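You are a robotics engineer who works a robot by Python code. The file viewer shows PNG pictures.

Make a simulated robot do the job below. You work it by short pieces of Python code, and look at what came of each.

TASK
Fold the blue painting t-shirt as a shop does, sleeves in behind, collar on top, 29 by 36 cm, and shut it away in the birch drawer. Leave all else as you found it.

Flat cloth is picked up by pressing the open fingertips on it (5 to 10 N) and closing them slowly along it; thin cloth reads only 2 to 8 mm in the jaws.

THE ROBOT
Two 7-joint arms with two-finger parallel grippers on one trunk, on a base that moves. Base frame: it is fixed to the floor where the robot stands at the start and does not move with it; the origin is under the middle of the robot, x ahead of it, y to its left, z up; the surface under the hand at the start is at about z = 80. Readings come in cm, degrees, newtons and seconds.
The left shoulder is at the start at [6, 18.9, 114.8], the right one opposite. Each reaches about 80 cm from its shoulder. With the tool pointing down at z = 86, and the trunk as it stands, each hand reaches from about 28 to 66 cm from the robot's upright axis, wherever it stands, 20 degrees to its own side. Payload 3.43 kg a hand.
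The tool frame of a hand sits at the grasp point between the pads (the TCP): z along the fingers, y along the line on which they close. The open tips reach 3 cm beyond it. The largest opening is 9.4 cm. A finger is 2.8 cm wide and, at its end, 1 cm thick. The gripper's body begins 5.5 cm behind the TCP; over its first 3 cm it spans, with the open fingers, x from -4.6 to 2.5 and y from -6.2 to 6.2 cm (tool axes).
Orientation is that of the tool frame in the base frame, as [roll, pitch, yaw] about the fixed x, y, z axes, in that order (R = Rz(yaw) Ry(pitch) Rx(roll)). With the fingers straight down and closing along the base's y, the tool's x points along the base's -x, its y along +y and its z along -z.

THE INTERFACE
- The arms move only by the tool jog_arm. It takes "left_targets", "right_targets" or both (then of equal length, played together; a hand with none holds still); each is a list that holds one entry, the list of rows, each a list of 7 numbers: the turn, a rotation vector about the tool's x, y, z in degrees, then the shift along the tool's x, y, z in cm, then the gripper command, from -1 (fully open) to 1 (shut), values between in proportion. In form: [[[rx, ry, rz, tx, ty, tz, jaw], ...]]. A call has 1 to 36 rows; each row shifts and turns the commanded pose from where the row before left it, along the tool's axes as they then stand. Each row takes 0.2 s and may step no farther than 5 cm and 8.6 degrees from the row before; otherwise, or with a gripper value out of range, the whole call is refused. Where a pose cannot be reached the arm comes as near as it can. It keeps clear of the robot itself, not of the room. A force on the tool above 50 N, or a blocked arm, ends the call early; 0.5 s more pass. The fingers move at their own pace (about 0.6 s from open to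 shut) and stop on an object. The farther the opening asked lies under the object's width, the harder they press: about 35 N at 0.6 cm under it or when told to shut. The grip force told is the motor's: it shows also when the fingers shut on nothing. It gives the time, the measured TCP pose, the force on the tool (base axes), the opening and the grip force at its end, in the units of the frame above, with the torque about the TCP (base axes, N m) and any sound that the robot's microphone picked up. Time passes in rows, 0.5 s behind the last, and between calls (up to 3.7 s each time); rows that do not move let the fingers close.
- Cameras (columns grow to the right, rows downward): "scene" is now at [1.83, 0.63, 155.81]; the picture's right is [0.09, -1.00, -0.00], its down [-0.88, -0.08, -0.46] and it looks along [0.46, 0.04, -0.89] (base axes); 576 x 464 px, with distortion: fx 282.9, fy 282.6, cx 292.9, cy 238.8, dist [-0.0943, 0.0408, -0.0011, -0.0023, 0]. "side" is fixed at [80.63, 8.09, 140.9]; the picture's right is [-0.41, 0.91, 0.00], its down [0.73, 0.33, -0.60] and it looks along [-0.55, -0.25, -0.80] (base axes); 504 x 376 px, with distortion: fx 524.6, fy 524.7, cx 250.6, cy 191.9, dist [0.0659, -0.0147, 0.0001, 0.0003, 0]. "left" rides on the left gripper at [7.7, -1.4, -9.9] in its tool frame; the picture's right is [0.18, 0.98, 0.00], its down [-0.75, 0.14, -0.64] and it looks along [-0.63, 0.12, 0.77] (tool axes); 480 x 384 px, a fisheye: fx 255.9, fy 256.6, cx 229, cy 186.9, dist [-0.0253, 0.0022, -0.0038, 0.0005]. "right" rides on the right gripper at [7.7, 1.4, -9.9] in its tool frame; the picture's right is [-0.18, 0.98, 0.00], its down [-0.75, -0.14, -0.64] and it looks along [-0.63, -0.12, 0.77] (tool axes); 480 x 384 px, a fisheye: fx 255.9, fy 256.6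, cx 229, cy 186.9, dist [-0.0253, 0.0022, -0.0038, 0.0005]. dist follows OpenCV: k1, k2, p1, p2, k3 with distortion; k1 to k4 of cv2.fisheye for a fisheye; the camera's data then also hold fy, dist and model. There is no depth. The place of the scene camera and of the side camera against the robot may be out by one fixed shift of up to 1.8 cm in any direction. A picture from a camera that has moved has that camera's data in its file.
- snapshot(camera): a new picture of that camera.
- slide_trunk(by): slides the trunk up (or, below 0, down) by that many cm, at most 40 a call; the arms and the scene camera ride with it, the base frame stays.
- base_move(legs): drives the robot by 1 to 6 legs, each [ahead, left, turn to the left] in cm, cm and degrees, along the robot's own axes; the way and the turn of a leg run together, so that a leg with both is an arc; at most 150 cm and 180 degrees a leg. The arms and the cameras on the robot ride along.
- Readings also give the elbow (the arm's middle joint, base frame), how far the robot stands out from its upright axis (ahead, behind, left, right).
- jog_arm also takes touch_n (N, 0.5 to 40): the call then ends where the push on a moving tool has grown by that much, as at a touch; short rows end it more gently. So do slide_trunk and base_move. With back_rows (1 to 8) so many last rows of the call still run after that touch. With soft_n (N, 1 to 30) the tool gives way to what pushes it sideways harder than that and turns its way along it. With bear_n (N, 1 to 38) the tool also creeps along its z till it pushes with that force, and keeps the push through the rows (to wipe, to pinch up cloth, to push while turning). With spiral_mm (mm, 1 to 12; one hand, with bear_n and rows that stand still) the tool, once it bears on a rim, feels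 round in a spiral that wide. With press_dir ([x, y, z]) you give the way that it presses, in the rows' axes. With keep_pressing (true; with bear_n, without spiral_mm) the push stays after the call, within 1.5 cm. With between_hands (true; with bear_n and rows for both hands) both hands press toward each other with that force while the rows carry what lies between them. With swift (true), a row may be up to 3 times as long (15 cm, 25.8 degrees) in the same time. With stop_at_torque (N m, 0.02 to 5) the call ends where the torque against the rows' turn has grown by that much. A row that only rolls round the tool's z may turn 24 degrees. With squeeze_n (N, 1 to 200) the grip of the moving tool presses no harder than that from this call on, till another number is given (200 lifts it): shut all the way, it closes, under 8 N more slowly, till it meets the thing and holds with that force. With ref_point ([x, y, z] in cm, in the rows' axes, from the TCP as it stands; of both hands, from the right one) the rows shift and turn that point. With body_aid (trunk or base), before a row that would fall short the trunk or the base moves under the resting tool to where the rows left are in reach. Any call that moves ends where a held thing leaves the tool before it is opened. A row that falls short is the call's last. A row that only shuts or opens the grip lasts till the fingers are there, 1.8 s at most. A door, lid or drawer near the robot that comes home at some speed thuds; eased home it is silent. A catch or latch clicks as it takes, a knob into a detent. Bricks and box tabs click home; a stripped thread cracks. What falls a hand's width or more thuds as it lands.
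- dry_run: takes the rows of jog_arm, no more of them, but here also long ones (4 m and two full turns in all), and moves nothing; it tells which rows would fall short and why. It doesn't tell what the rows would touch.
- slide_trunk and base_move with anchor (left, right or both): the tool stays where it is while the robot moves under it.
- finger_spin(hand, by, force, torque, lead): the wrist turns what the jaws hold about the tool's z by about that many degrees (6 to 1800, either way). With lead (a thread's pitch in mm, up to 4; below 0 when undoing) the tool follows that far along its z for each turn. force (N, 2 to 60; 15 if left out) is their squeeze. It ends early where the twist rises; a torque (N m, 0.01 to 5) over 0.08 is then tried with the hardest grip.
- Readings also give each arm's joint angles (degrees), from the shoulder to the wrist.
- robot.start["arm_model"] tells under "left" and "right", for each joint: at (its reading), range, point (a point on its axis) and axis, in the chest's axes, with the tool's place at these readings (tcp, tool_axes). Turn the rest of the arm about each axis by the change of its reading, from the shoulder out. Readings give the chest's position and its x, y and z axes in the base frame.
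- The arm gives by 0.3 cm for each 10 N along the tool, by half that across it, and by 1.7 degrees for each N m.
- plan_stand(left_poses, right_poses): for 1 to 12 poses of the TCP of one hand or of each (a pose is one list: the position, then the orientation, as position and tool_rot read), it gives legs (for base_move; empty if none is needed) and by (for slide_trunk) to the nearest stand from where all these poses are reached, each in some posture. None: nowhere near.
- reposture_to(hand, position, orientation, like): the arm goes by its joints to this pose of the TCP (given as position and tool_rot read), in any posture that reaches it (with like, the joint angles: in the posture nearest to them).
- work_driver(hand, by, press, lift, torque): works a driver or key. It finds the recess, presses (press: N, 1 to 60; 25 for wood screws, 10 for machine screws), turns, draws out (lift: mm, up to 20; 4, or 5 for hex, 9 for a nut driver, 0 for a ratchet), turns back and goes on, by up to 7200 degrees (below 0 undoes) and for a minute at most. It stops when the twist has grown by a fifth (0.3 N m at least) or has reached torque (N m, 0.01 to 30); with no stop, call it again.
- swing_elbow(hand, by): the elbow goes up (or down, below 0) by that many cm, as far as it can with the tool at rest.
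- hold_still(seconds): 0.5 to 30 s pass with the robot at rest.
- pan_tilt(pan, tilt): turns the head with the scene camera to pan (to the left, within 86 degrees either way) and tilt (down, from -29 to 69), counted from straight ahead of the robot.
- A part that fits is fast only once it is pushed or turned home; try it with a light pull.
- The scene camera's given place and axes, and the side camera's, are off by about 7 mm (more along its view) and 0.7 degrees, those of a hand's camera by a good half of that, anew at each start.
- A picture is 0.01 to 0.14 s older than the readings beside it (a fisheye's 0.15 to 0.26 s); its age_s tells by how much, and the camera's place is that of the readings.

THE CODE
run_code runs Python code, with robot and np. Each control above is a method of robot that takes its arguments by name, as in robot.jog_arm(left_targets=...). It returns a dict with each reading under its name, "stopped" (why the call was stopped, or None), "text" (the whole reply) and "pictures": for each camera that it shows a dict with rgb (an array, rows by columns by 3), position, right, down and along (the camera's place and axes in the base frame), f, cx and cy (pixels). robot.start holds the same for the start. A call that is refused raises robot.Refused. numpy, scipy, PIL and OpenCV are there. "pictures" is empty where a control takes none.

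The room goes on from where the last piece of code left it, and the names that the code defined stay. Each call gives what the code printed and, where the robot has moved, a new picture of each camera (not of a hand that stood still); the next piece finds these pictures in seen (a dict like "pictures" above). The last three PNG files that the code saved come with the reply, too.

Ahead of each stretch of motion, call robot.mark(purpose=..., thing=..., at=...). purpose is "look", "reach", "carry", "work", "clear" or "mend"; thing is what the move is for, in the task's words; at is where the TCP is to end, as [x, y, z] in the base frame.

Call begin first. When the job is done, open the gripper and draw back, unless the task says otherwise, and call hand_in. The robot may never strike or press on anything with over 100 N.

Request:
begin()

```text
The code runs in /workdir/runs/start0.
time: 0.0
left_position: [51.19, 7.95, 101.25]
left_tool_rot: [179.9, -0.3, -179.9]
left_ft_force: [0.0, 0.0, 0.0]
left_torque: [0.0, 0.0, 0.0]
left_finger_gap: 9.41
left_grasp_force: 0.0
left_joint angles: [-13.6, 39.0, 3.8, 86.8, 0.0, 50.6, 13.7]
left_elbow: [28.69, 13.4, 136.4]
right_position: [35.7, -21.38, 101.41]
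right_tool_rot: [180.0, 0.4, 179.8]
right_ft_force: [0.0, 0.0, 0.0]
right_torque: [0.0, 0.0, 0.0]
right_finger_gap: 9.41
right_grasp_force: 0.0
right_joint angles: [4.8, 9.2, 16.0, 123.6, 0.1, 30.7, -4.7]
right_elbow: [18.4, -19.92, 143.39]
trunk travel left (down, up): [-72.0, 27.0]
robot x, y, heading: [-0.27, 0.12, 0.1]
stands out: [56.0, 23.0, 27.0, 28.0]
chest position: [0.19, -0.04, 114.77]
chest axes: [[1.0, 0.0, -0.0017], [0.0, 1.0, 0.0004], [0.0017, -0.0004, 1.0]]
head pan, tilt: [5.2, 62.4]
at 0 s; pictures: scene, right, left, side
```

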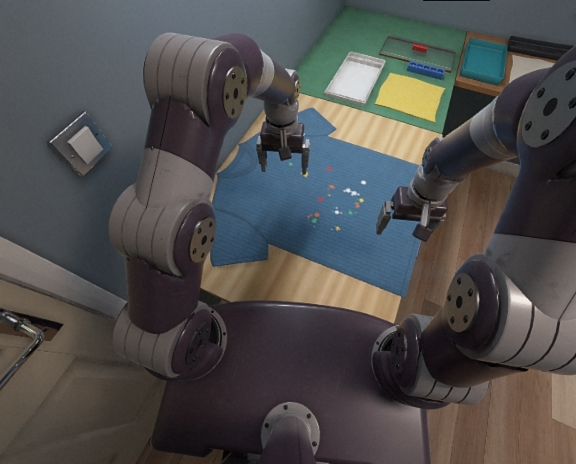

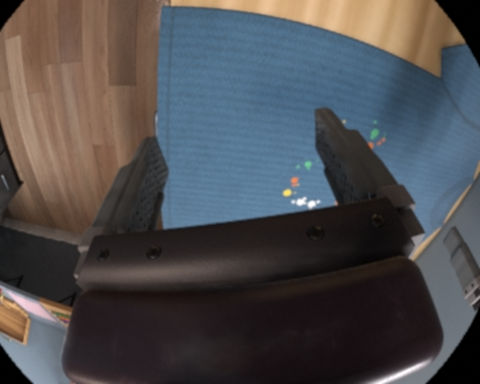

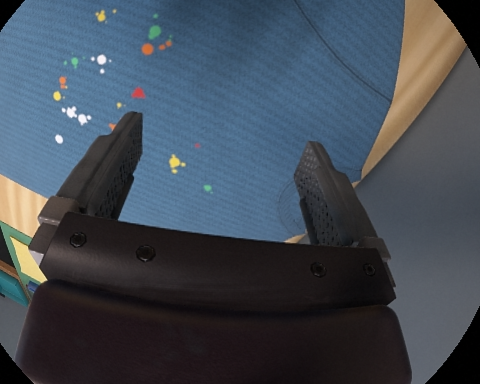

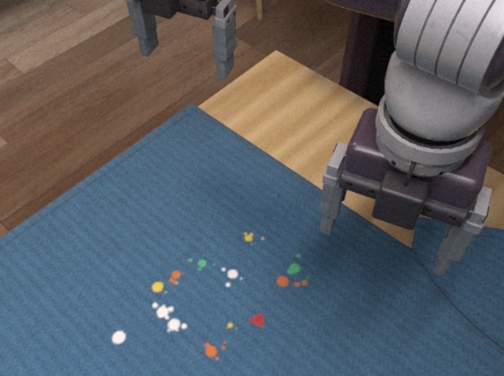

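```python
import numpy as np, cv2, os
from PIL import Image
print(robot.start.keys())
P=robot.start['pictures']
for k,v in P.items():
    print(k,{kk:(vv if kk!='rgb' else vv.shape) for kk,vv in v.items()})
def up(p,name,s=2,box=None):
    im=p['rgb'] if isinstance(p,dict) else p
    if box: im=im[box[1]:box[3],box[0]:box[2]]
    Image.fromarray(cv2.resize(np.ascontiguousarray(im),None,fx=s,fy=s,interpolation=cv2.INTER_CUBIC)).save(name)
up(P['scene'],'s.png',2.5)
print(robot.start['arm_model'])
print(os.getcwd())
```

```text
dict_keys(['stopped', 'text', 'time', 'left_position', 'left_tool_rot', 'left_ft_force', 'left_torque', 'left_finger_gap', 'left_grasp_force', 'left_joint angles', 'left_elbow', 'right_position', 'right_tool_rot', 'right_ft_force', 'right_torque', 'right_finger_gap', 'right_grasp_force', 'right_joint angles', 'right_elbow', 'trunk travel left (down, up)', 'robot x, y, heading', 'stands out', 'chest position', 'chest axes', 'head pan, tilt', 'pictures', 'arm_model'])
scene {'position': array([  1.83,   0.63, 155.81]), 'right': array([ 9.000e-02, -9.959e-01, -5.000e-04]), 'down': array([-0.8832, -0.0795, -0.4623]), 'along': array([ 0.4604,  0.0421, -0.8867]), 'f': 282.9, 'cx': 292.9, 'cy': 238.8, 'fy': 282.6, 'dist': array([-0.0943,  0.0408, -0.0011, -0.0023,  0.    ]), 'model': 'radial', 'age_s': 0.028, 'rgb': (464, 576, 3)}
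right {'position': array([ 27.81, -19.94, 111.29]), 'right': array([1.878e-01, 9.822e-01, 1.000e-04]), 'down': array([ 0.7487, -0.1432,  0.6473]), 'along': array([ 0.6357, -0.1215, -0.7622]), 'f': 255.9, 'cx': 229.0, 'cy': 186.9, 'fy': 256.6, 'dist': array([-0.0253,  0.0022, -0.0038,  0.0005]), 'model': 'fisheye', 'age_s': 0.199, 'rgb': (384, 480, 3)}
left {'position': array([ 43.47,   6.4 , 111.17]), 'right': array([-1.850e-01,  9.827e-01,  2.000e-04]), 'down': array([0.7572, 0.1424, 0.6375]), 'along': array([ 0.6264,  0.1181, -0.7704]), 'f': 255.9, 'cx': 229.0, 'cy': 186.9, 'fy': 256.6, 'dist': array([-0.0253,  0.0022, -0.0038,  0.0005]), 'model': 'fisheye', 'age_s': 0.239, 'rgb': (384, 480, 3)}
side {'position': array([ 80.63,   8.09, 140.9 ]), 'right': array([-0.4098,  0.9122,  0.    ]), 'down': array([ 0.7268,  0.3265, -0.6043]), 'along': array([-0.5512, -0.2476, -0.7968]), 'f': 524.6, 'cx': 250.6, 'cy': 191.9, 'fy': 524.7, 'dist': array([ 0.0659, -0.0147,  0.0001,  0.0003,  0.    ]), 'model': 'radial', 'age_s': 0.014, 'rgb': (376, 504, 3)}
{'left': {'at': [-13.58, 39.02, 3.76, 86.8, 0.0, 50.6, 13.67], 'range': [[-129.0, 129.0], [-18.0, 155.0], [-26.0, 95.0], [2.0, 147.0], [-164.0, 164.0], [-115.0, 55.0], [-172.0, 172.0]], 'point': [[5.83, 18.92, -9.96], [5.81, 18.93, 0.04], [15.5, 16.58, 12.39], [28.44, 13.46, 21.71], [37.08, 11.37, 18.89], [50.88, 8.04, 7.19], [50.87, 8.04, 0.19]], 'axis': [[-0.0017, 0.0004, 1.0], [0.2349, 0.972, 0.0], [0.2349, 0.972, 0.0], [0.2349, 0.972, 0.0], [-0.7502, 0.1813, 0.6359], [0.2348, 0.972, 0.0], [0.0015, -0.0003, 1.0]], 'slides': [False, False, False, False, False, False, False], 'tcp': [50.85, 8.04, -13.31], 'tool_axes': [[-1.0, -0.0015, 0.0015], [-0.0015, 1.0, 0.0003], [-0.0015, 0.0003, -1.0]]}, 'right': {'at': [4.79, 9.24, 15.99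, 123.57, 0.13, 30.66, -4.72], 'range': [[-129.0, 129.0], [-18.0, 155.0], [-26.0, 95.0], [2.0, 147.0], [-164.0, 164.0], [-115.0, 55.0], [-172.0, 172.0]], 'point': [[5.83, -18.84, -9.94], [5.81, -18.84, 0.06], [8.32, -19.04, 15.73], [18.17, -19.87, 28.63], [25.6, -20.49, 23.04], [35.13, -21.29, 7.32], [35.2, -21.29, 0.32]], 'axis': [[0.0017, -0.0004, -1.0], [0.0835, 0.9965, -0.0002], [0.0835, 0.9965, -0.0002], [0.0835, 0.9965, -0.0002], [0.5176, -0.0436, -0.8545], [0.0853, 0.9964, 0.0009], [0.0111, -0.0001, -0.9999]], 'slides': [False, False, False, False, False, False, False], 'tcp': [35.35, -21.29, -13.18], 'tool_axes': [[-0.9999, 0.003, -0.0111], [0.003, 1.0, 0.0], [0.0111, -0.0001, -0.9999]]}}
/workdir/runs/start0
at 0 s; pictures: s.png
```

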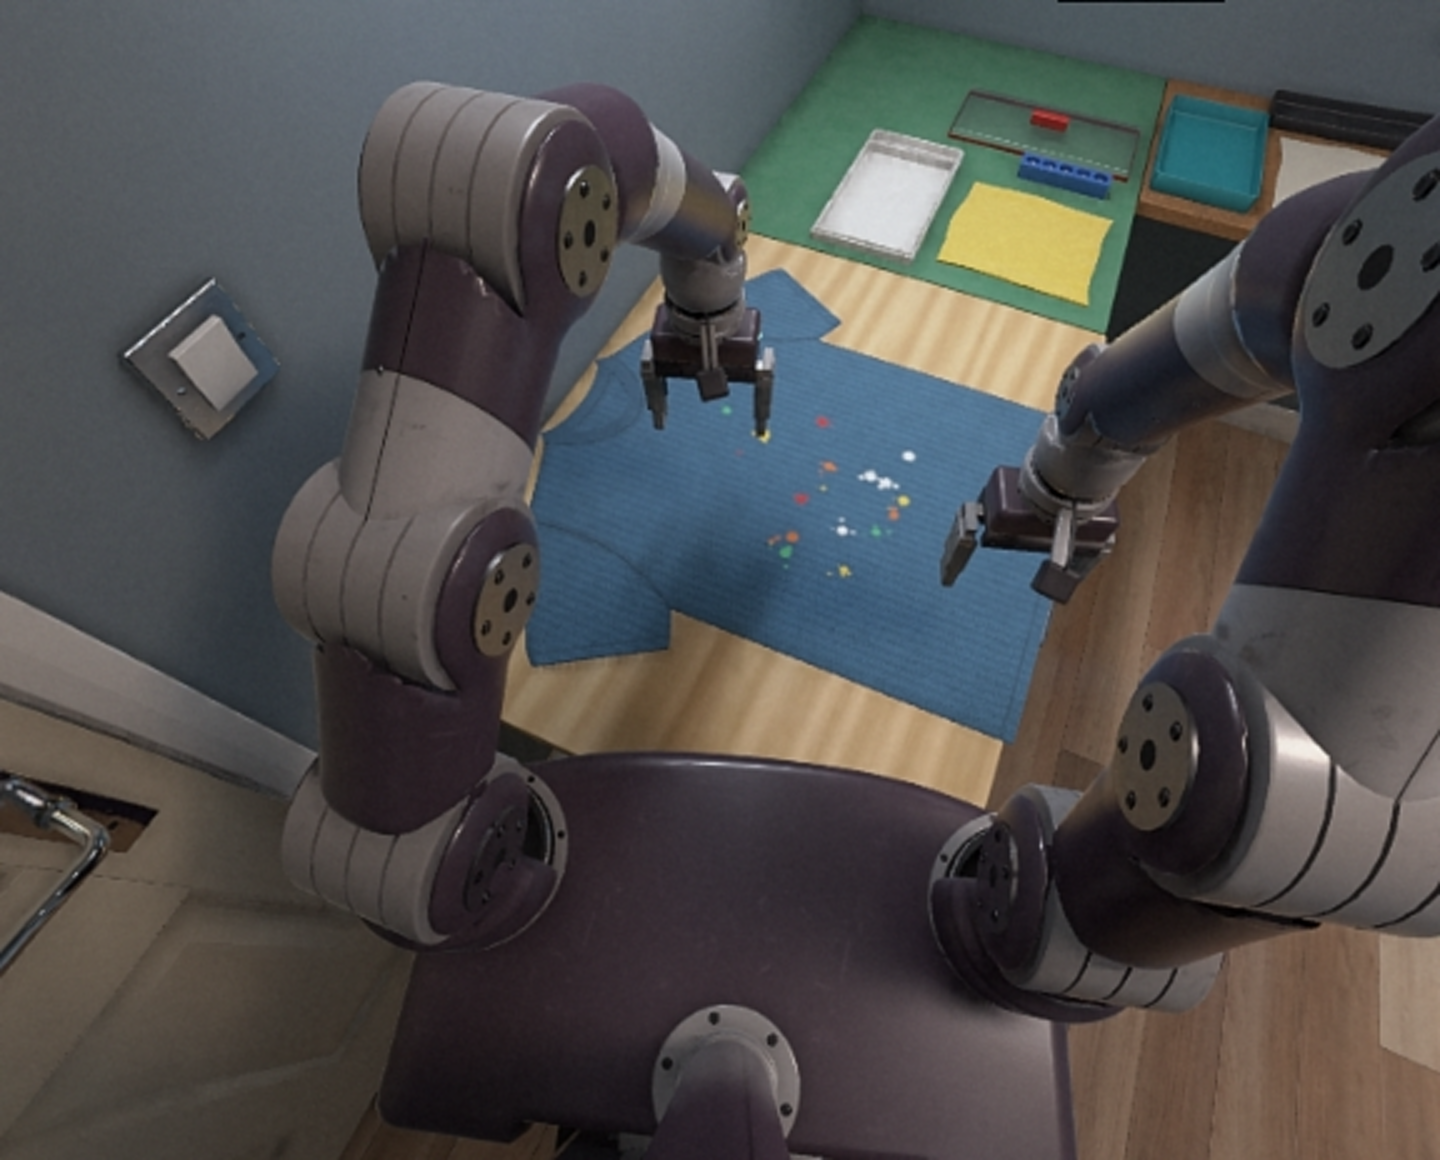

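```python
def proj(p,X):
    X=np.atleast_2d(np.asarray(X,float))
    d=X-np.array(p['position'])
    x=d@np.array(p['right']);y=d@np.array(p['down']);z=d@np.array(p['along'])
    D=np.array(p['dist'])
    if p['model']=='fisheye':
        r=np.hypot(x,y);th=np.arctan2(r,z)
        td=th*(1+D[0]*th**2+D[1]*th**4+D[2]*th**6+D[3]*th**8)
        s=td/np.maximum(r,1e-9)
        u=p['f']*x*s+p['cx'];v=p['fy']*y*s+p['cy']
        bad=th>1.4
    else:
        zz=np.where(z>1e-3,z,1e-3)
        a=x/zz;b=y/zz;r2=a*a+b*b
        k=1+D[0]*r2+D[1]*r2**2+D[4]*r2**3
        u=p['f']*(a*k+2*D[2]*a*b+D[3]*(r2+2*a*a))+p['cx']
        v=p['fy']*(b*k+D[2]*(r2+2*b*b)+2*D[3]*a*b)+p['cy']
        bad=(z<=1e-3)|(r2>3)
    u=np.where(bad,-1e4,u);v=np.where(bad,-1e4,v)
    return np.stack([u,v],1)
def ray(p,uv):
    uv=np.atleast_2d(np.asarray(uv,float))
    K=np.array([[p['f'],0,p['cx']],[0,p['fy'],p['cy']],[0,0,1]])
    D=np.array(p['dist'],float)
    if p['model']=='fisheye':
        a=(uv[:,0]-p['cx'])/p['f'];b=(uv[:,1]-p['cy'])/p['fy'];td=np.hypot(a,b);th=td.copy()
        for i in range(20):
            th=td/(1+D[0]*th**2+D[1]*th**4+D[2]*th**6+D[3]*th**8)
        s=np.sin(th)/np.maximum(td,1e-9)
        c=np.stack([a*s,b*s,np.cos(th)],1)
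    else:
        n=cv2.undistortPointsIter(uv.reshape(-1,1,2),K,D,None,None,(3,50,1e-9)).reshape(-1,2)
        c=np.c_[n,np.ones(len(n))]
    R=np.stack([p['right'],p['down'],p['along']])
    d=c@R
    return d/np.linalg.norm(d,axis=1,keepdims=True)
def hit(p,uv,z=80):
    d=ray(p,uv);o=np.array(p['position'])
    t=(z-o[2])/d[:,2]
    return o+d*t[:,None]
def tri(obs):
    A=np.zeros((3,3));b=np.zeros(3)
    for p,uv in obs:
        d=ray(p,uv)[0];M=np.eye(3)-np.outer(d,d);A+=M;b+=M@np.array(p['position'])
    X=np.linalg.solve(A,b)
    return X,[np.round(proj(p,X)[0]-np.array(uv),1) for p,uv in obs]
def ortho(p,xr=(10,120),yr=(-45,65),z=80,s=10,name=None,grid=10):
    xs=np.arange(xr[1],xr[0],-1/s);ys=np.arange(yr[1],yr[0],-1/s)
    Y,X=np.meshgrid(ys,xs)
    uv=proj(p,np.c_[X.ravel(),Y.ravel(),np.full(X.size,z)]).astype(np.float32)
    im=cv2.remap(np.ascontiguousarray(p['rgb']),uv[:,0].reshape(X.shape),uv[:,1].reshape(X.shape),cv2.INTER_CUBIC)
    if grid:
        o=im.copy()
        for x in range(int(np.ceil(xr[0]/grid))*grid,int(xr[1])+1,grid):
            r=int(round((xr[1]-x)*s));cv2.line(o,(0,r),(im.shape[1],r),(255,255,255),1)
        for y in range(int(np.ceil(yr[0]/grid))*grid,int(yr[1])+1,grid):
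            c=int(round((yr[1]-y)*s));cv2.line(o,(c,0),(c,im.shape[0]),(255,255,255),1)
        im=cv2.addWeighted(im,0.75,o,0.25,0)
        for x in range(int(np.ceil(xr[0]/grid))*grid,int(xr[1])+1,grid):
            r=int(round((xr[1]-x)*s));cv2.putText(im,str(x),(2,r-2),0,0.45,(255,255,0),1)
        for y in range(int(np.ceil(yr[0]/grid))*grid,int(yr[1])+1,grid):
            c=int(round((yr[1]-y)*s));cv2.putText(im,str(y),(c+2,12),0,0.45,(255,255,0),1)
    if name: Image.fromarray(im).save(name)
    return im
ortho(P['scene'],name='o1.png');ortho(P['left'],name='o2.png');ortho(P['right'],name='o3.png')
# triangulate spots
print(tri([(P['scene'],(801/2.5-.3,498/2.5-.3)),(P['left'],(138.5,93)),(P['side'],(258,320.5))]))
print(tri([(P['scene'],(908/2.5-.3,456/2.5-.3)),(P['left'],(59,139)),(P['side'],(119,337))]))
print(tri([(P['scene'],(903/2.5-.3,500/2.5-.3)),(P['left'],(57,96)),(P['side'],(157.5,287)),(P['right'],(287.5,193))]))
```

```text
(array([55.92456158, -2.86062942, 80.18159707]), [array([-1.5,  1.4]), array([3.3, 4.7]), array([-6.3, -5.2])])
(array([ 64.51269963, -17.22487797,  79.99275404]), [array([-1.1,  1.2]), array([2.9, 2.7]), array([-5.4, -5.3])])
(array([ 56.84540932, -16.03793532,  80.38256555]), [array([-1.8,  1.1]), array([3.2, 3.3]), array([-2.8, -5.8]), array([-2.3,  1. ])])
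at 0 s; pictures: o1.png, o2.png, o3.png
```

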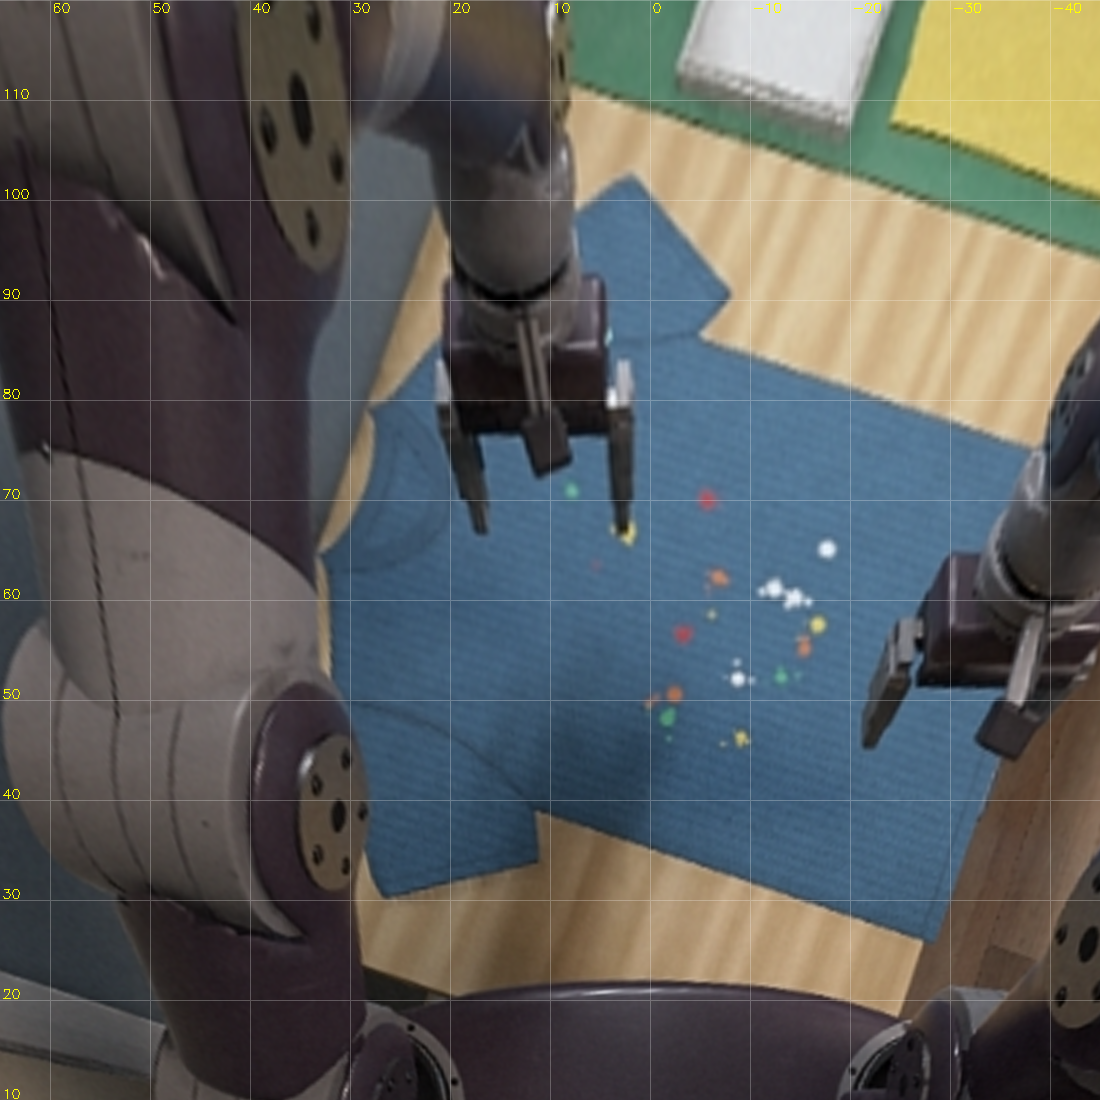

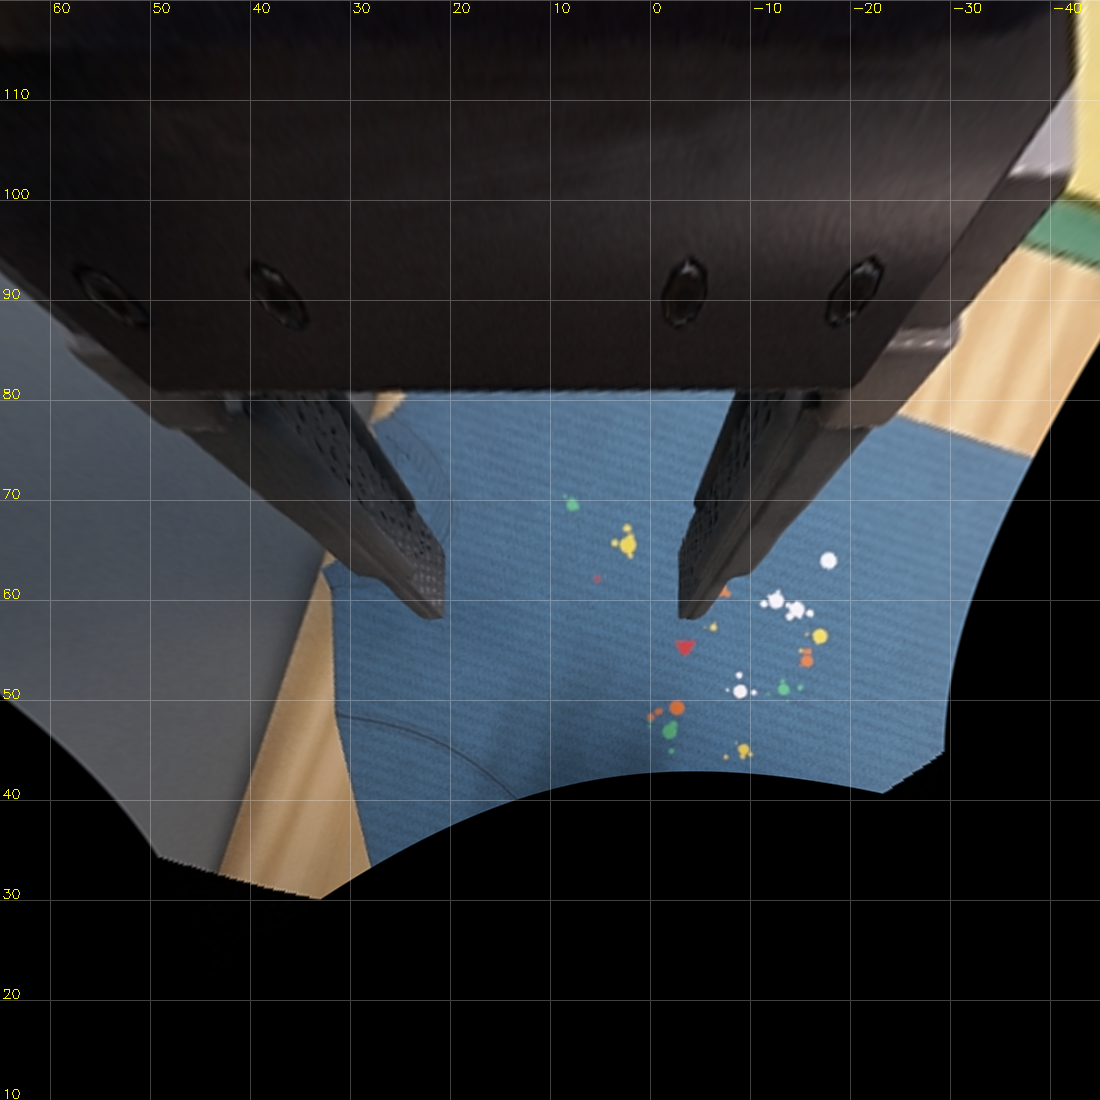

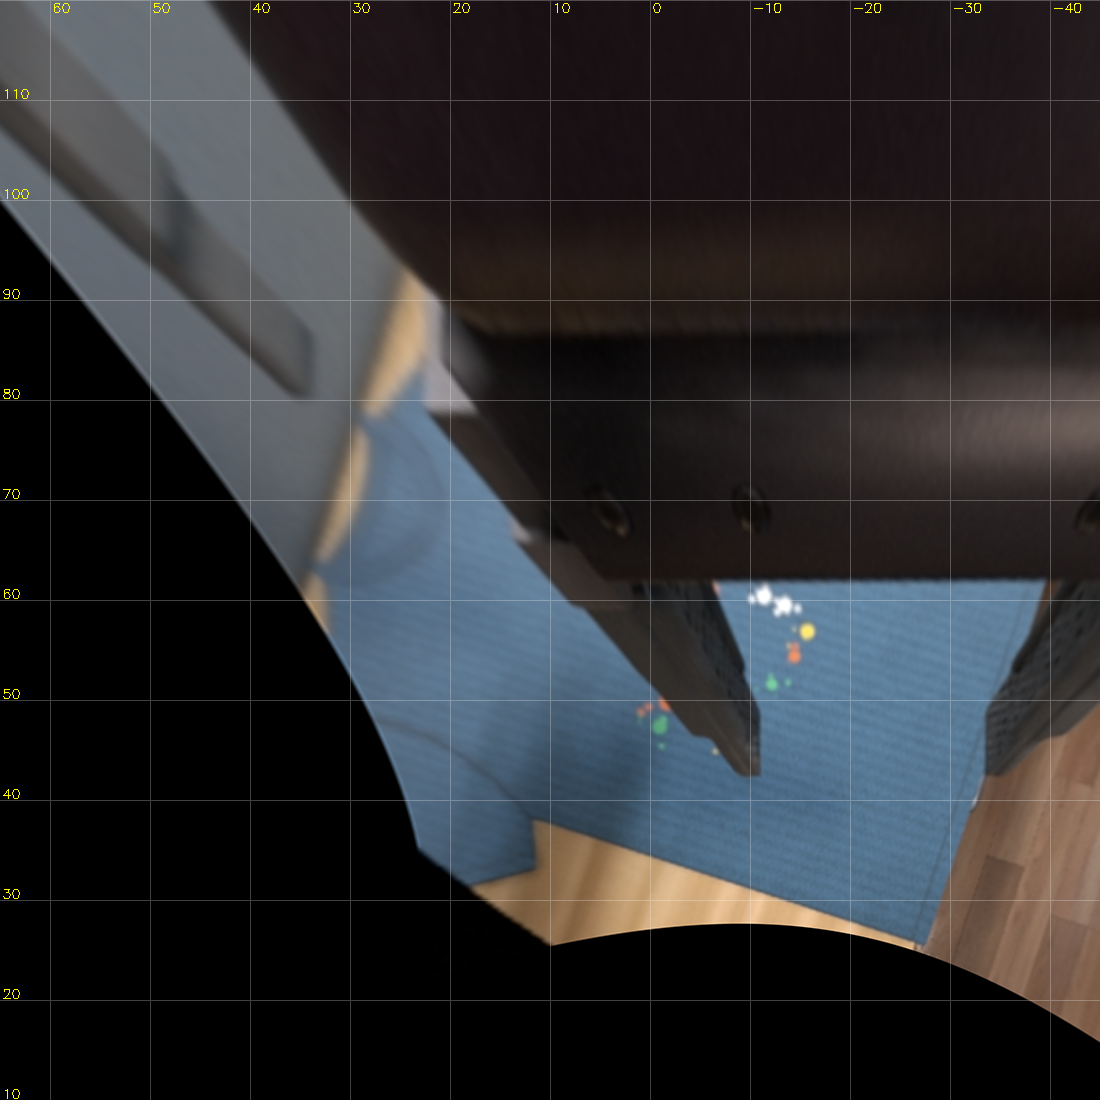

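```python
robot.mark(purpose="look",thing="birch drawer",at=[35.7,-21.4,101.4])
r=robot.pan_tilt(pan=-60,tilt=35)
print(r['text'])
s1=robot.snapshot(camera='scene')
print(s1.keys())
S1=s1['pictures']['scene'] if 'pictures' in s1 else s1
up(S1,'s.png',2.5)
```

```text
time: 1.8
left_position: [51.2, 7.9, 101.26]
left_tool_rot: [179.9, -0.3, -179.9]
left_ft_force: [0.1, 0.0, 0.0]
left_torque: [-0.01, 0.01, 0.0]
left_finger_gap: 9.41
left_grasp_force: 0.1
left_joint angles: [-13.6, 39.1, 3.7, 86.7, 0.0, 50.7, 13.7]
left_elbow: [28.69, 13.4, 136.4]
right_position: [35.71, -21.43, 101.42]
right_tool_rot: [179.9, 0.4, 179.8]
right_ft_force: [0.1, 0.2, 0.0]
right_torque: [-0.03, 0.02, 0.0]
right_finger_gap: 9.41
right_grasp_force: 0.0
right_joint angles: [4.9, 9.3, 16.0, 123.5, 0.2, 30.8, -4.9]
right_elbow: [18.4, -19.92, 143.39]
trunk travel left (down, up): [-72.0, 27.0]
robot x, y, heading: [-0.27, 0.12, 0.1]
stands out: [56.0, 23.0, 27.0, 28.0]
chest position: [0.19, -0.05, 114.77]
chest axes: [[1.0, 0.0, -0.0017], [0.0, 1.0, 0.0004], [0.0017, -0.0004, 1.0]]
head pan, tilt: [-60.0, 35.1]
dict_keys(['stopped', 'text', 'taken', 'pictures'])
at 2 s; pictures: scene, side, s.png
```

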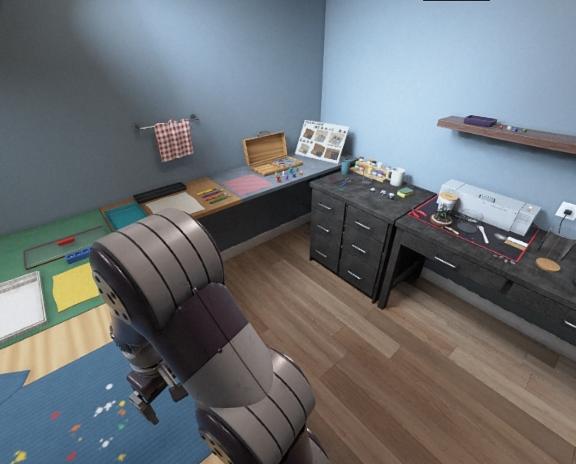

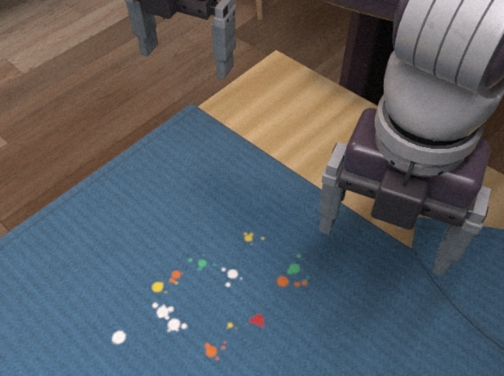

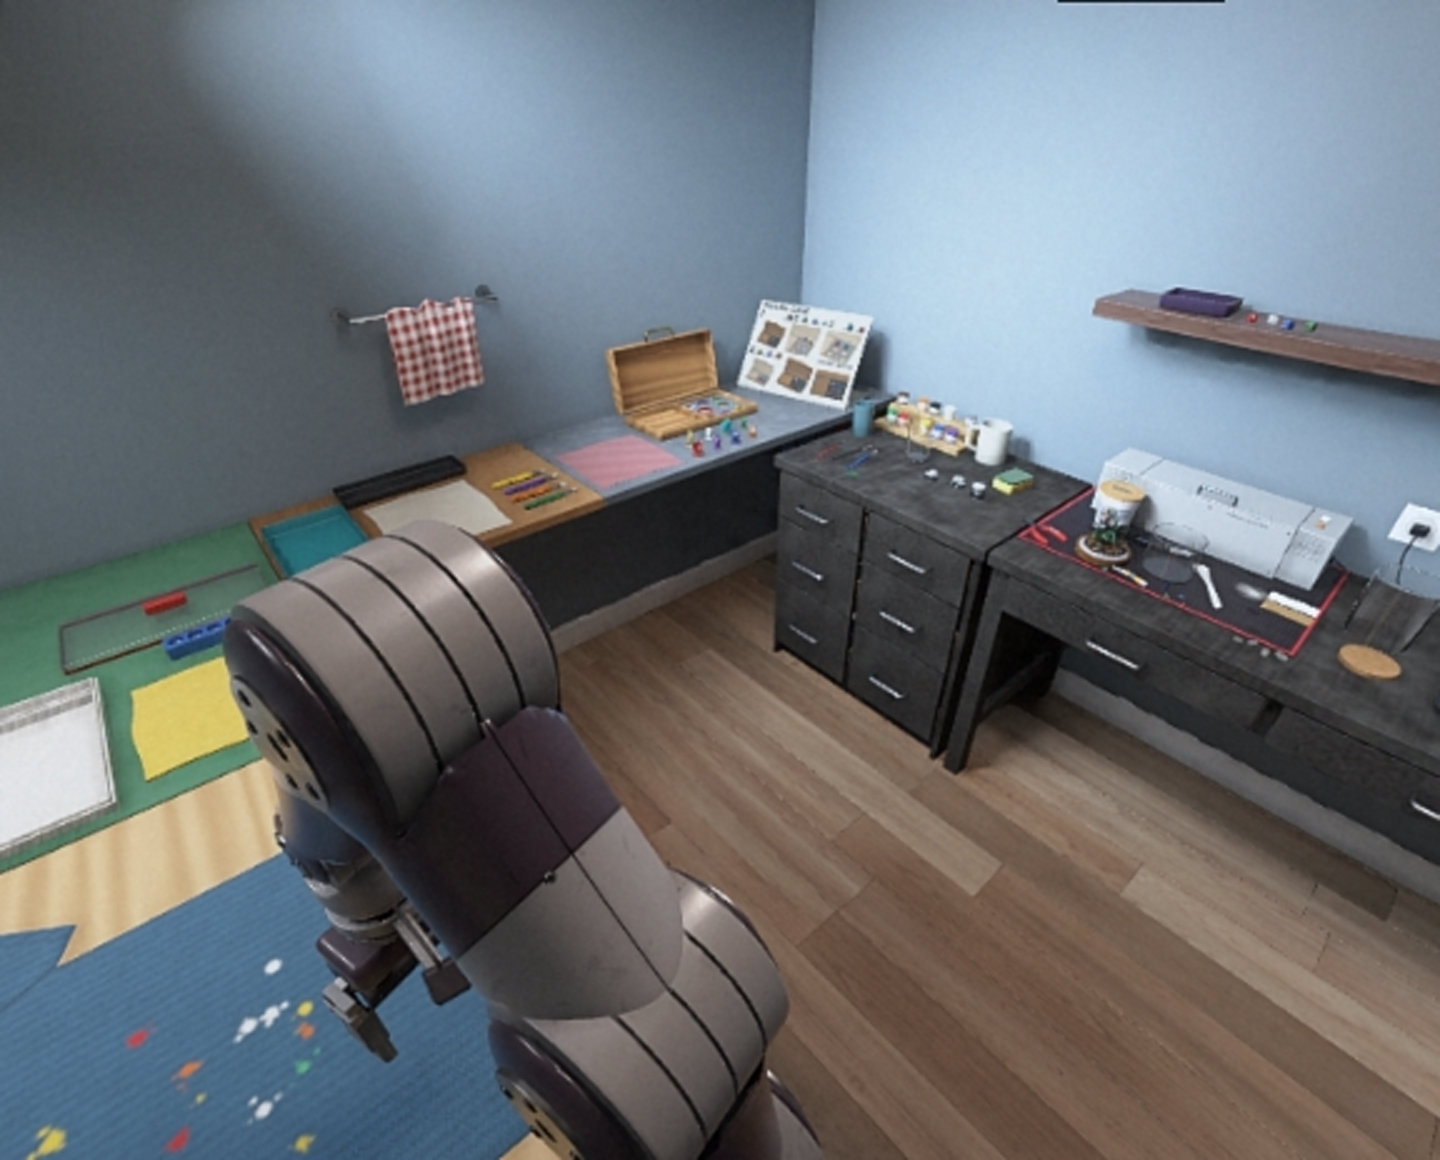

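```python
r=robot.pan_tilt(pan=-86,tilt=55)
S2=robot.snapshot(camera='scene')['pictures']['scene']
up(S2,'s.png',2.5)
up(P['right'],'r.png',5,(100,0,260,200))
up(P['side'],'sd.png',3)
print(hit(P['side'],[(276,51),(197,106),(190,104),(0,238),(378,104),(415,248),(416,217)]))
```

```text
[[  7.27727049 -19.79876905  80.        ]
 [ 25.83323941 -26.2749433   80.        ]
 [ 25.89156074 -27.55517957  80.        ]
 [ 59.46007534 -38.46203095  80.        ]
 [ 13.1605448    0.93955354  80.        ]
 [ 38.07863943  13.1025785   80.        ]
 [ 33.04618574  12.04326607  80.        ]]
at 3 s; pictures: scene, side, s.png, r.png, sd.png
```

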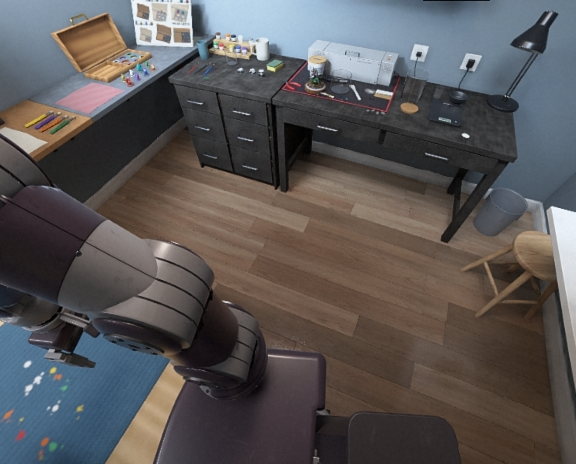

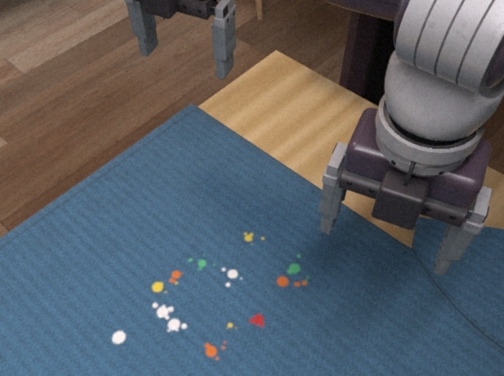

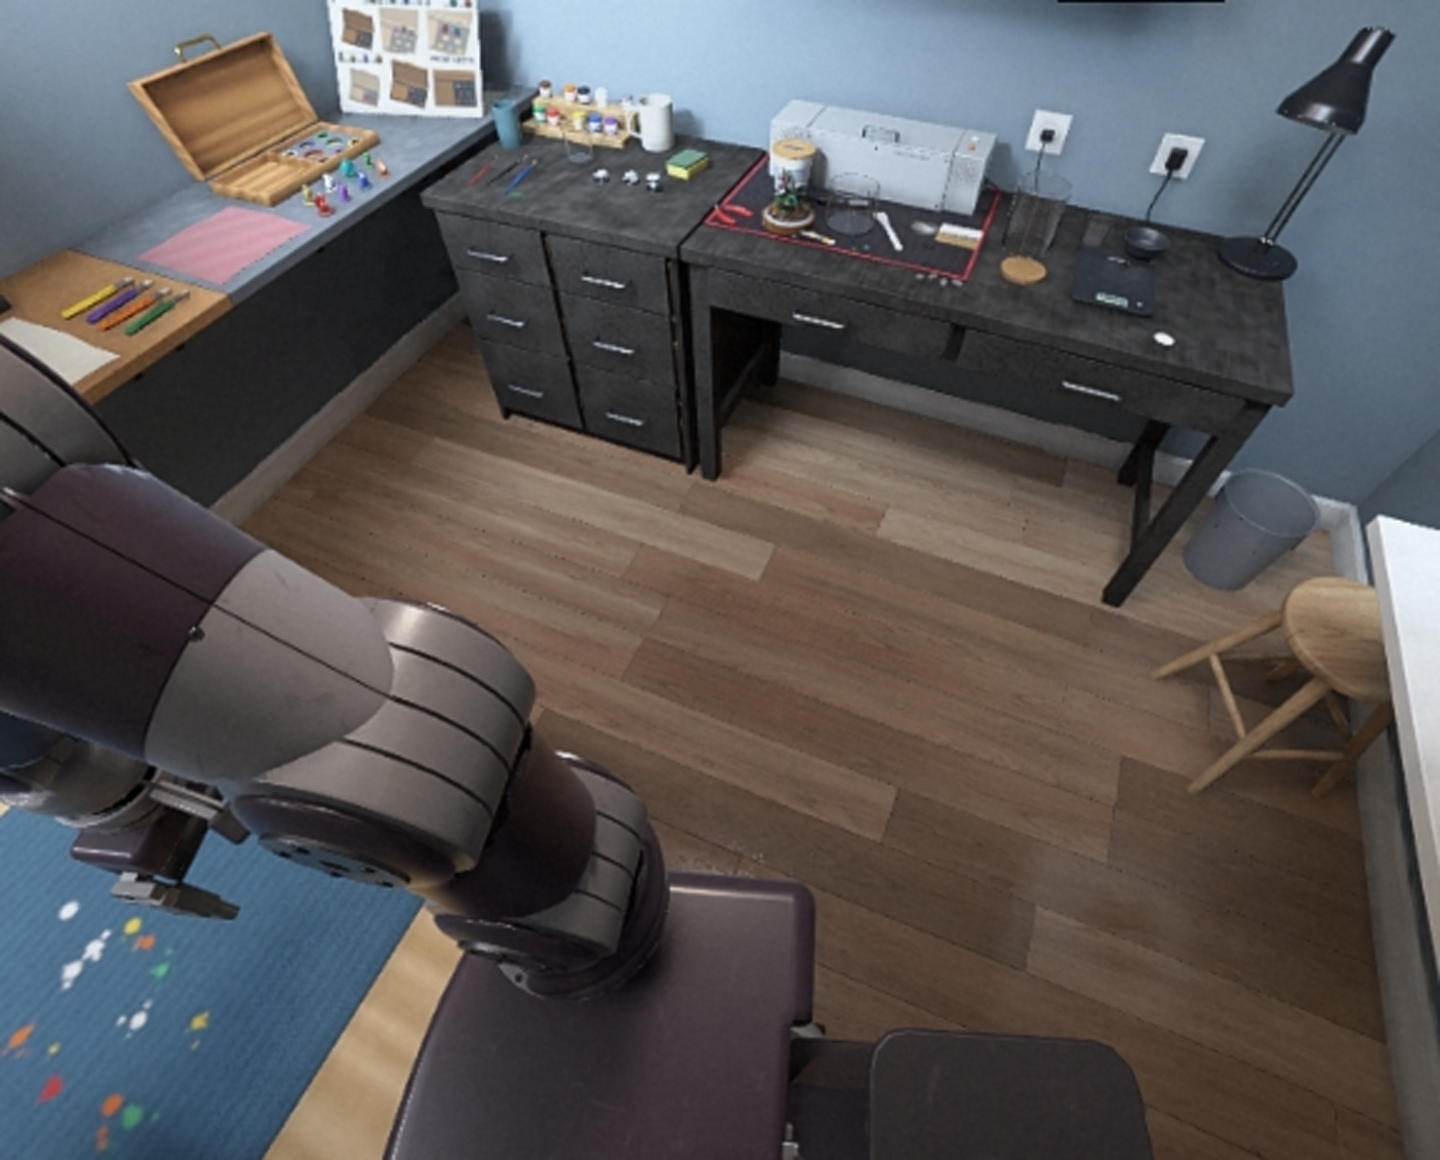

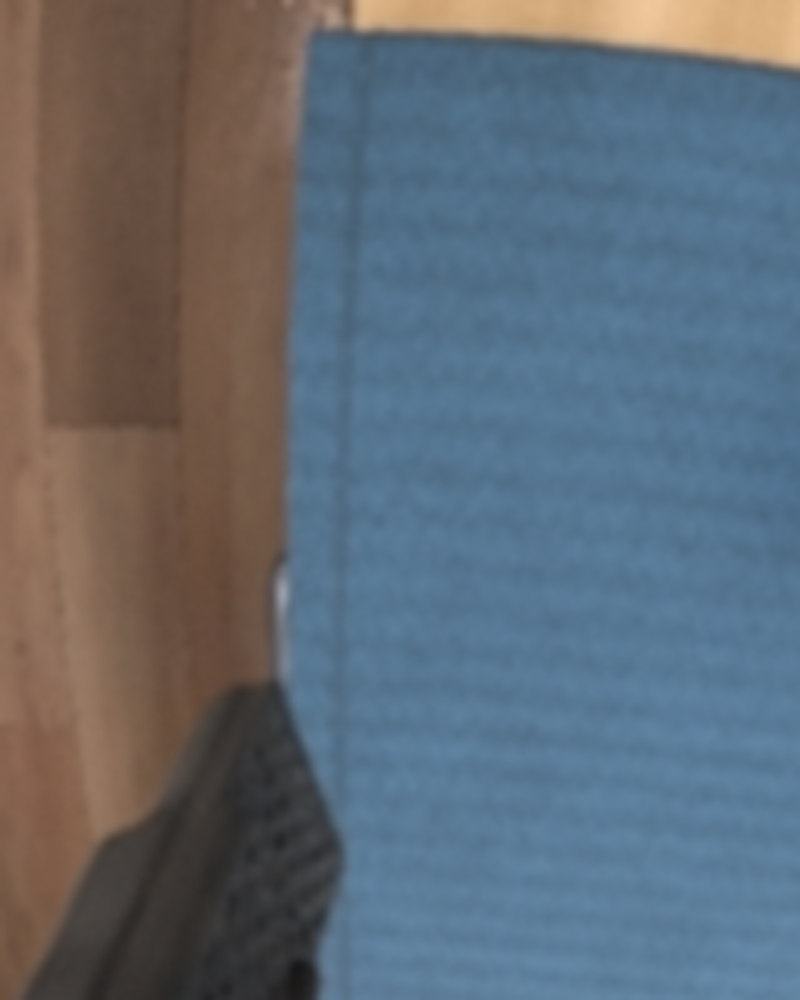

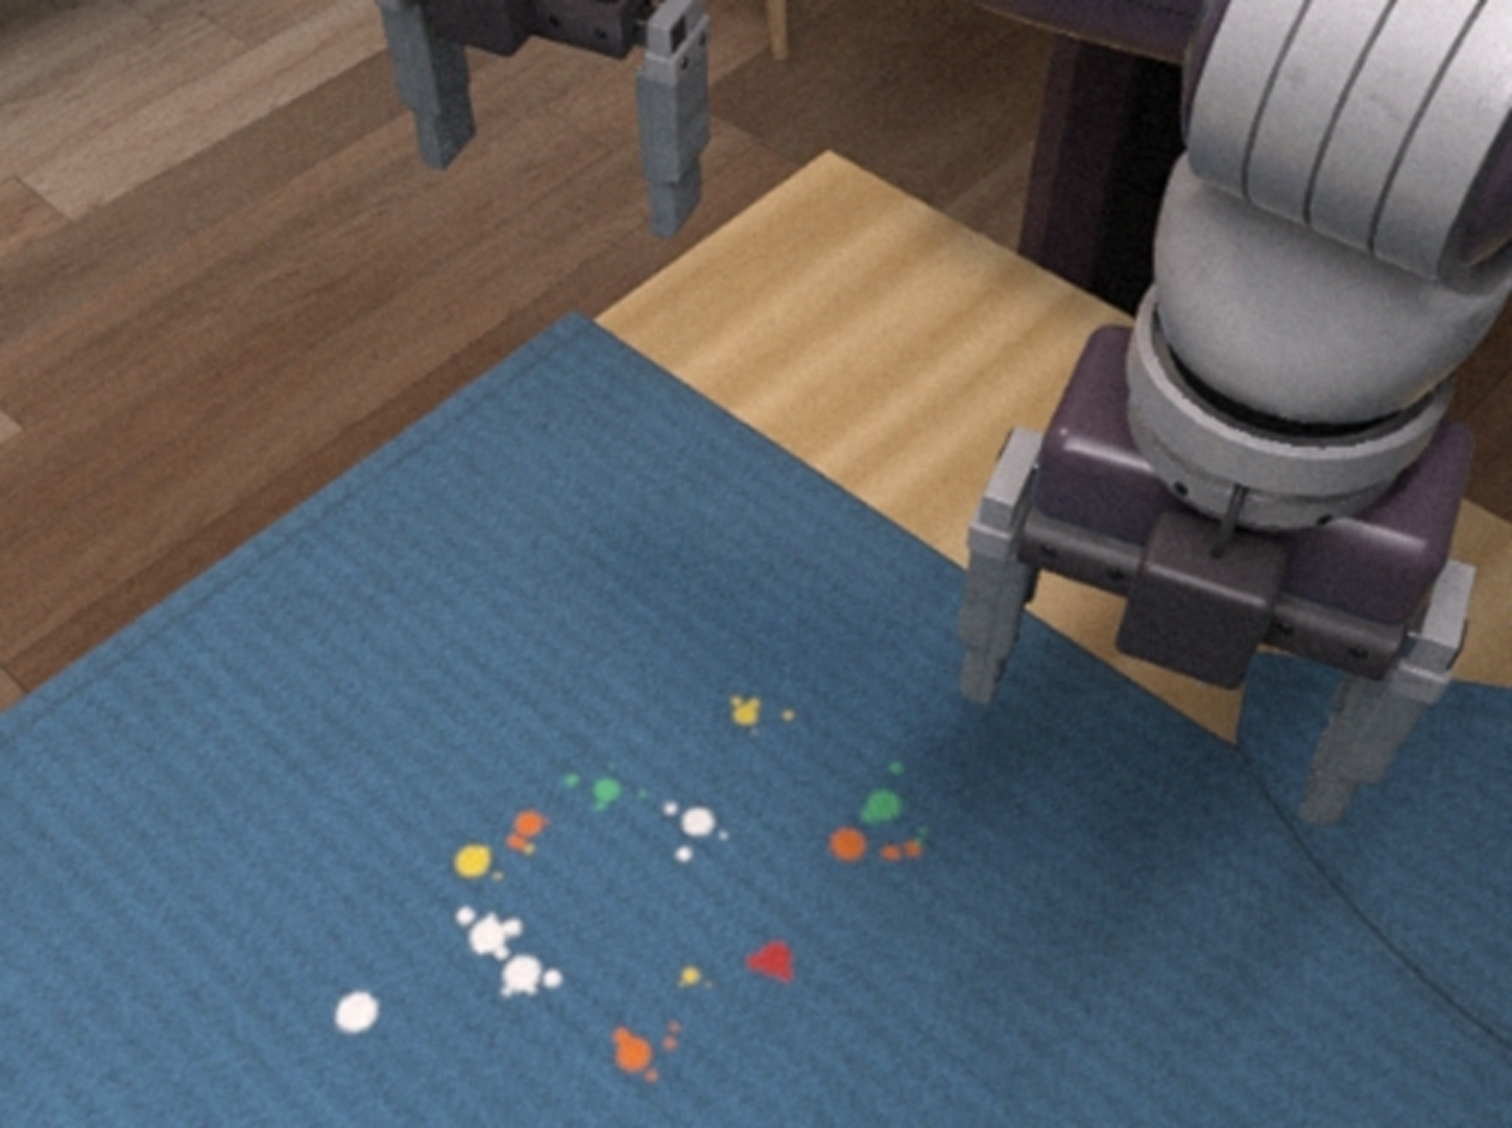

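```python
from scipy.spatial.transform import Rotation as Rot, Slerp
from scipy.interpolate import CubicSpline, PchipInterpolator
TH=np.radians(-18.4)
U=np.array([np.cos(TH),np.sin(TH),0]);V=np.array([-np.sin(TH),np.cos(TH),0]);Z=np.array([0,0,1.])
RT=np.stack([U,V,Z],1)
def W(u,v=None,z=None):
    if v is None: return np.asarray(u,float)@RT.T
    return RT@np.array([u,v,z],float)
def T(X): return np.asarray(X,float)@RT
def hitv(p,uv,v):
    d=T(ray(p,uv));o=T(p['position']);t=(v-o[1])/d[:,1];return o+d*t[:,None]
np.set_printoptions(precision=2,suppress=True,linewidth=150)
print('switch',hitv(P['scene'],[(48,142),(85,112),(112,146),(80,176)],52))
print('door frame',hitv(P['scene'],[(0,238),(125,300),(0,275)],52))
print('handle',hitv(P['scene'],[(42,337),(0,385)],46),hitv(P['scene'],[(5,312)],51))
print('floor pts',T(hit(S2,[(1155/2.5,675/2.5),(1190/2.5,793/2.5),(1112/2.5,603/2.5),(710/2.5,477/2.5),(1360/2.5,800/2.5),(1395/2.5,1150/2.5),(250/2.5,520/2.5)],0)))
print('white top',T(hit(S2,[(1368/2.5,530/2.5),(1439/2.5,990/2.5)],80)))
def tortho(p,ur=(5,110),vr=(-30,60),z=80,s=10,name=None,grid=10,flip=False):
    us=np.arange(ur[1],ur[0],-1/s);vs=np.arange(vr[1],vr[0],-1/s)
    Vv,Uu=np.meshgrid(vs,us)
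    uv=proj(p,W(np.c_[Uu.ravel(),Vv.ravel(),np.full(Uu.size,z)])).astype(np.float32)
    im=cv2.remap(np.ascontiguousarray(p['rgb']),uv[:,0].reshape(Uu.shape),uv[:,1].reshape(Uu.shape),cv2.INTER_CUBIC)
    if grid:
        o=im.copy()
        gu=range(int(np.ceil(ur[0]/grid))*grid,int(ur[1])+1,grid);gv=range(int(np.ceil(vr[0]/grid))*grid,int(vr[1])+1,grid)
        for x in gu:
            r=int(round((ur[1]-x)*s));cv2.line(o,(0,r),(im.shape[1],r),(255,255,255),1)
        for y in gv:
            c=int(round((vr[1]-y)*s));cv2.line(o,(c,0),(c,im.shape[0]),(255,255,255),1)
        im=cv2.addWeighted(im,0.78,o,0.22,0)
        for x in gu:
            r=int(round((ur[1]-x)*s));cv2.putText(im,'u%d'%x,(2,r-2),0,0.45,(255,255,0),1)
        for y in gv:
            c=int(round((vr[1]-y)*s));cv2.putText(im,'v%d'%y,(c+2,12),0,0.45,(255,255,0),1)
    if name: Image.fromarray(im).save(name)
    return im
tortho(P['scene'],name='o1.png');tortho(P['left'],name='o2.png');
a=tortho(P['right']);b=tortho(P['side']);Image.fromarray(np.hstack([a,b])).save('o3.png')
```

```text
switch [[ 17.21  52.   123.79]
 [ 25.53  52.   123.55]
 [ 25.79  52.   115.19]
 [ 16.94  52.   115.57]]
door frame [[  1.13  52.   117.72]
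 [  1.34  52.    80.28]
 [ -3.91  52.   113.23]]
handle [[-10.64  46.   103.73]
 [-19.03  46.   104.01]] [[ -9.03  51.   108.53]]
floor pts [[ -71.43 -130.59    0.  ]
 [ -81.65 -100.6     0.  ]
 [ -58.42 -149.8     0.  ]
 [  63.2  -150.45    0.  ]
 [-120.76 -114.07    0.  ]
 [-118.38  -44.38    0.  ]
 [ 185.47  -81.57    0.  ]]
white top [[ -66.05 -107.95   80.  ]
 [ -65.22  -42.42   80.  ]]
at 3 s; pictures: o1.png, o2.png, o3.png
```

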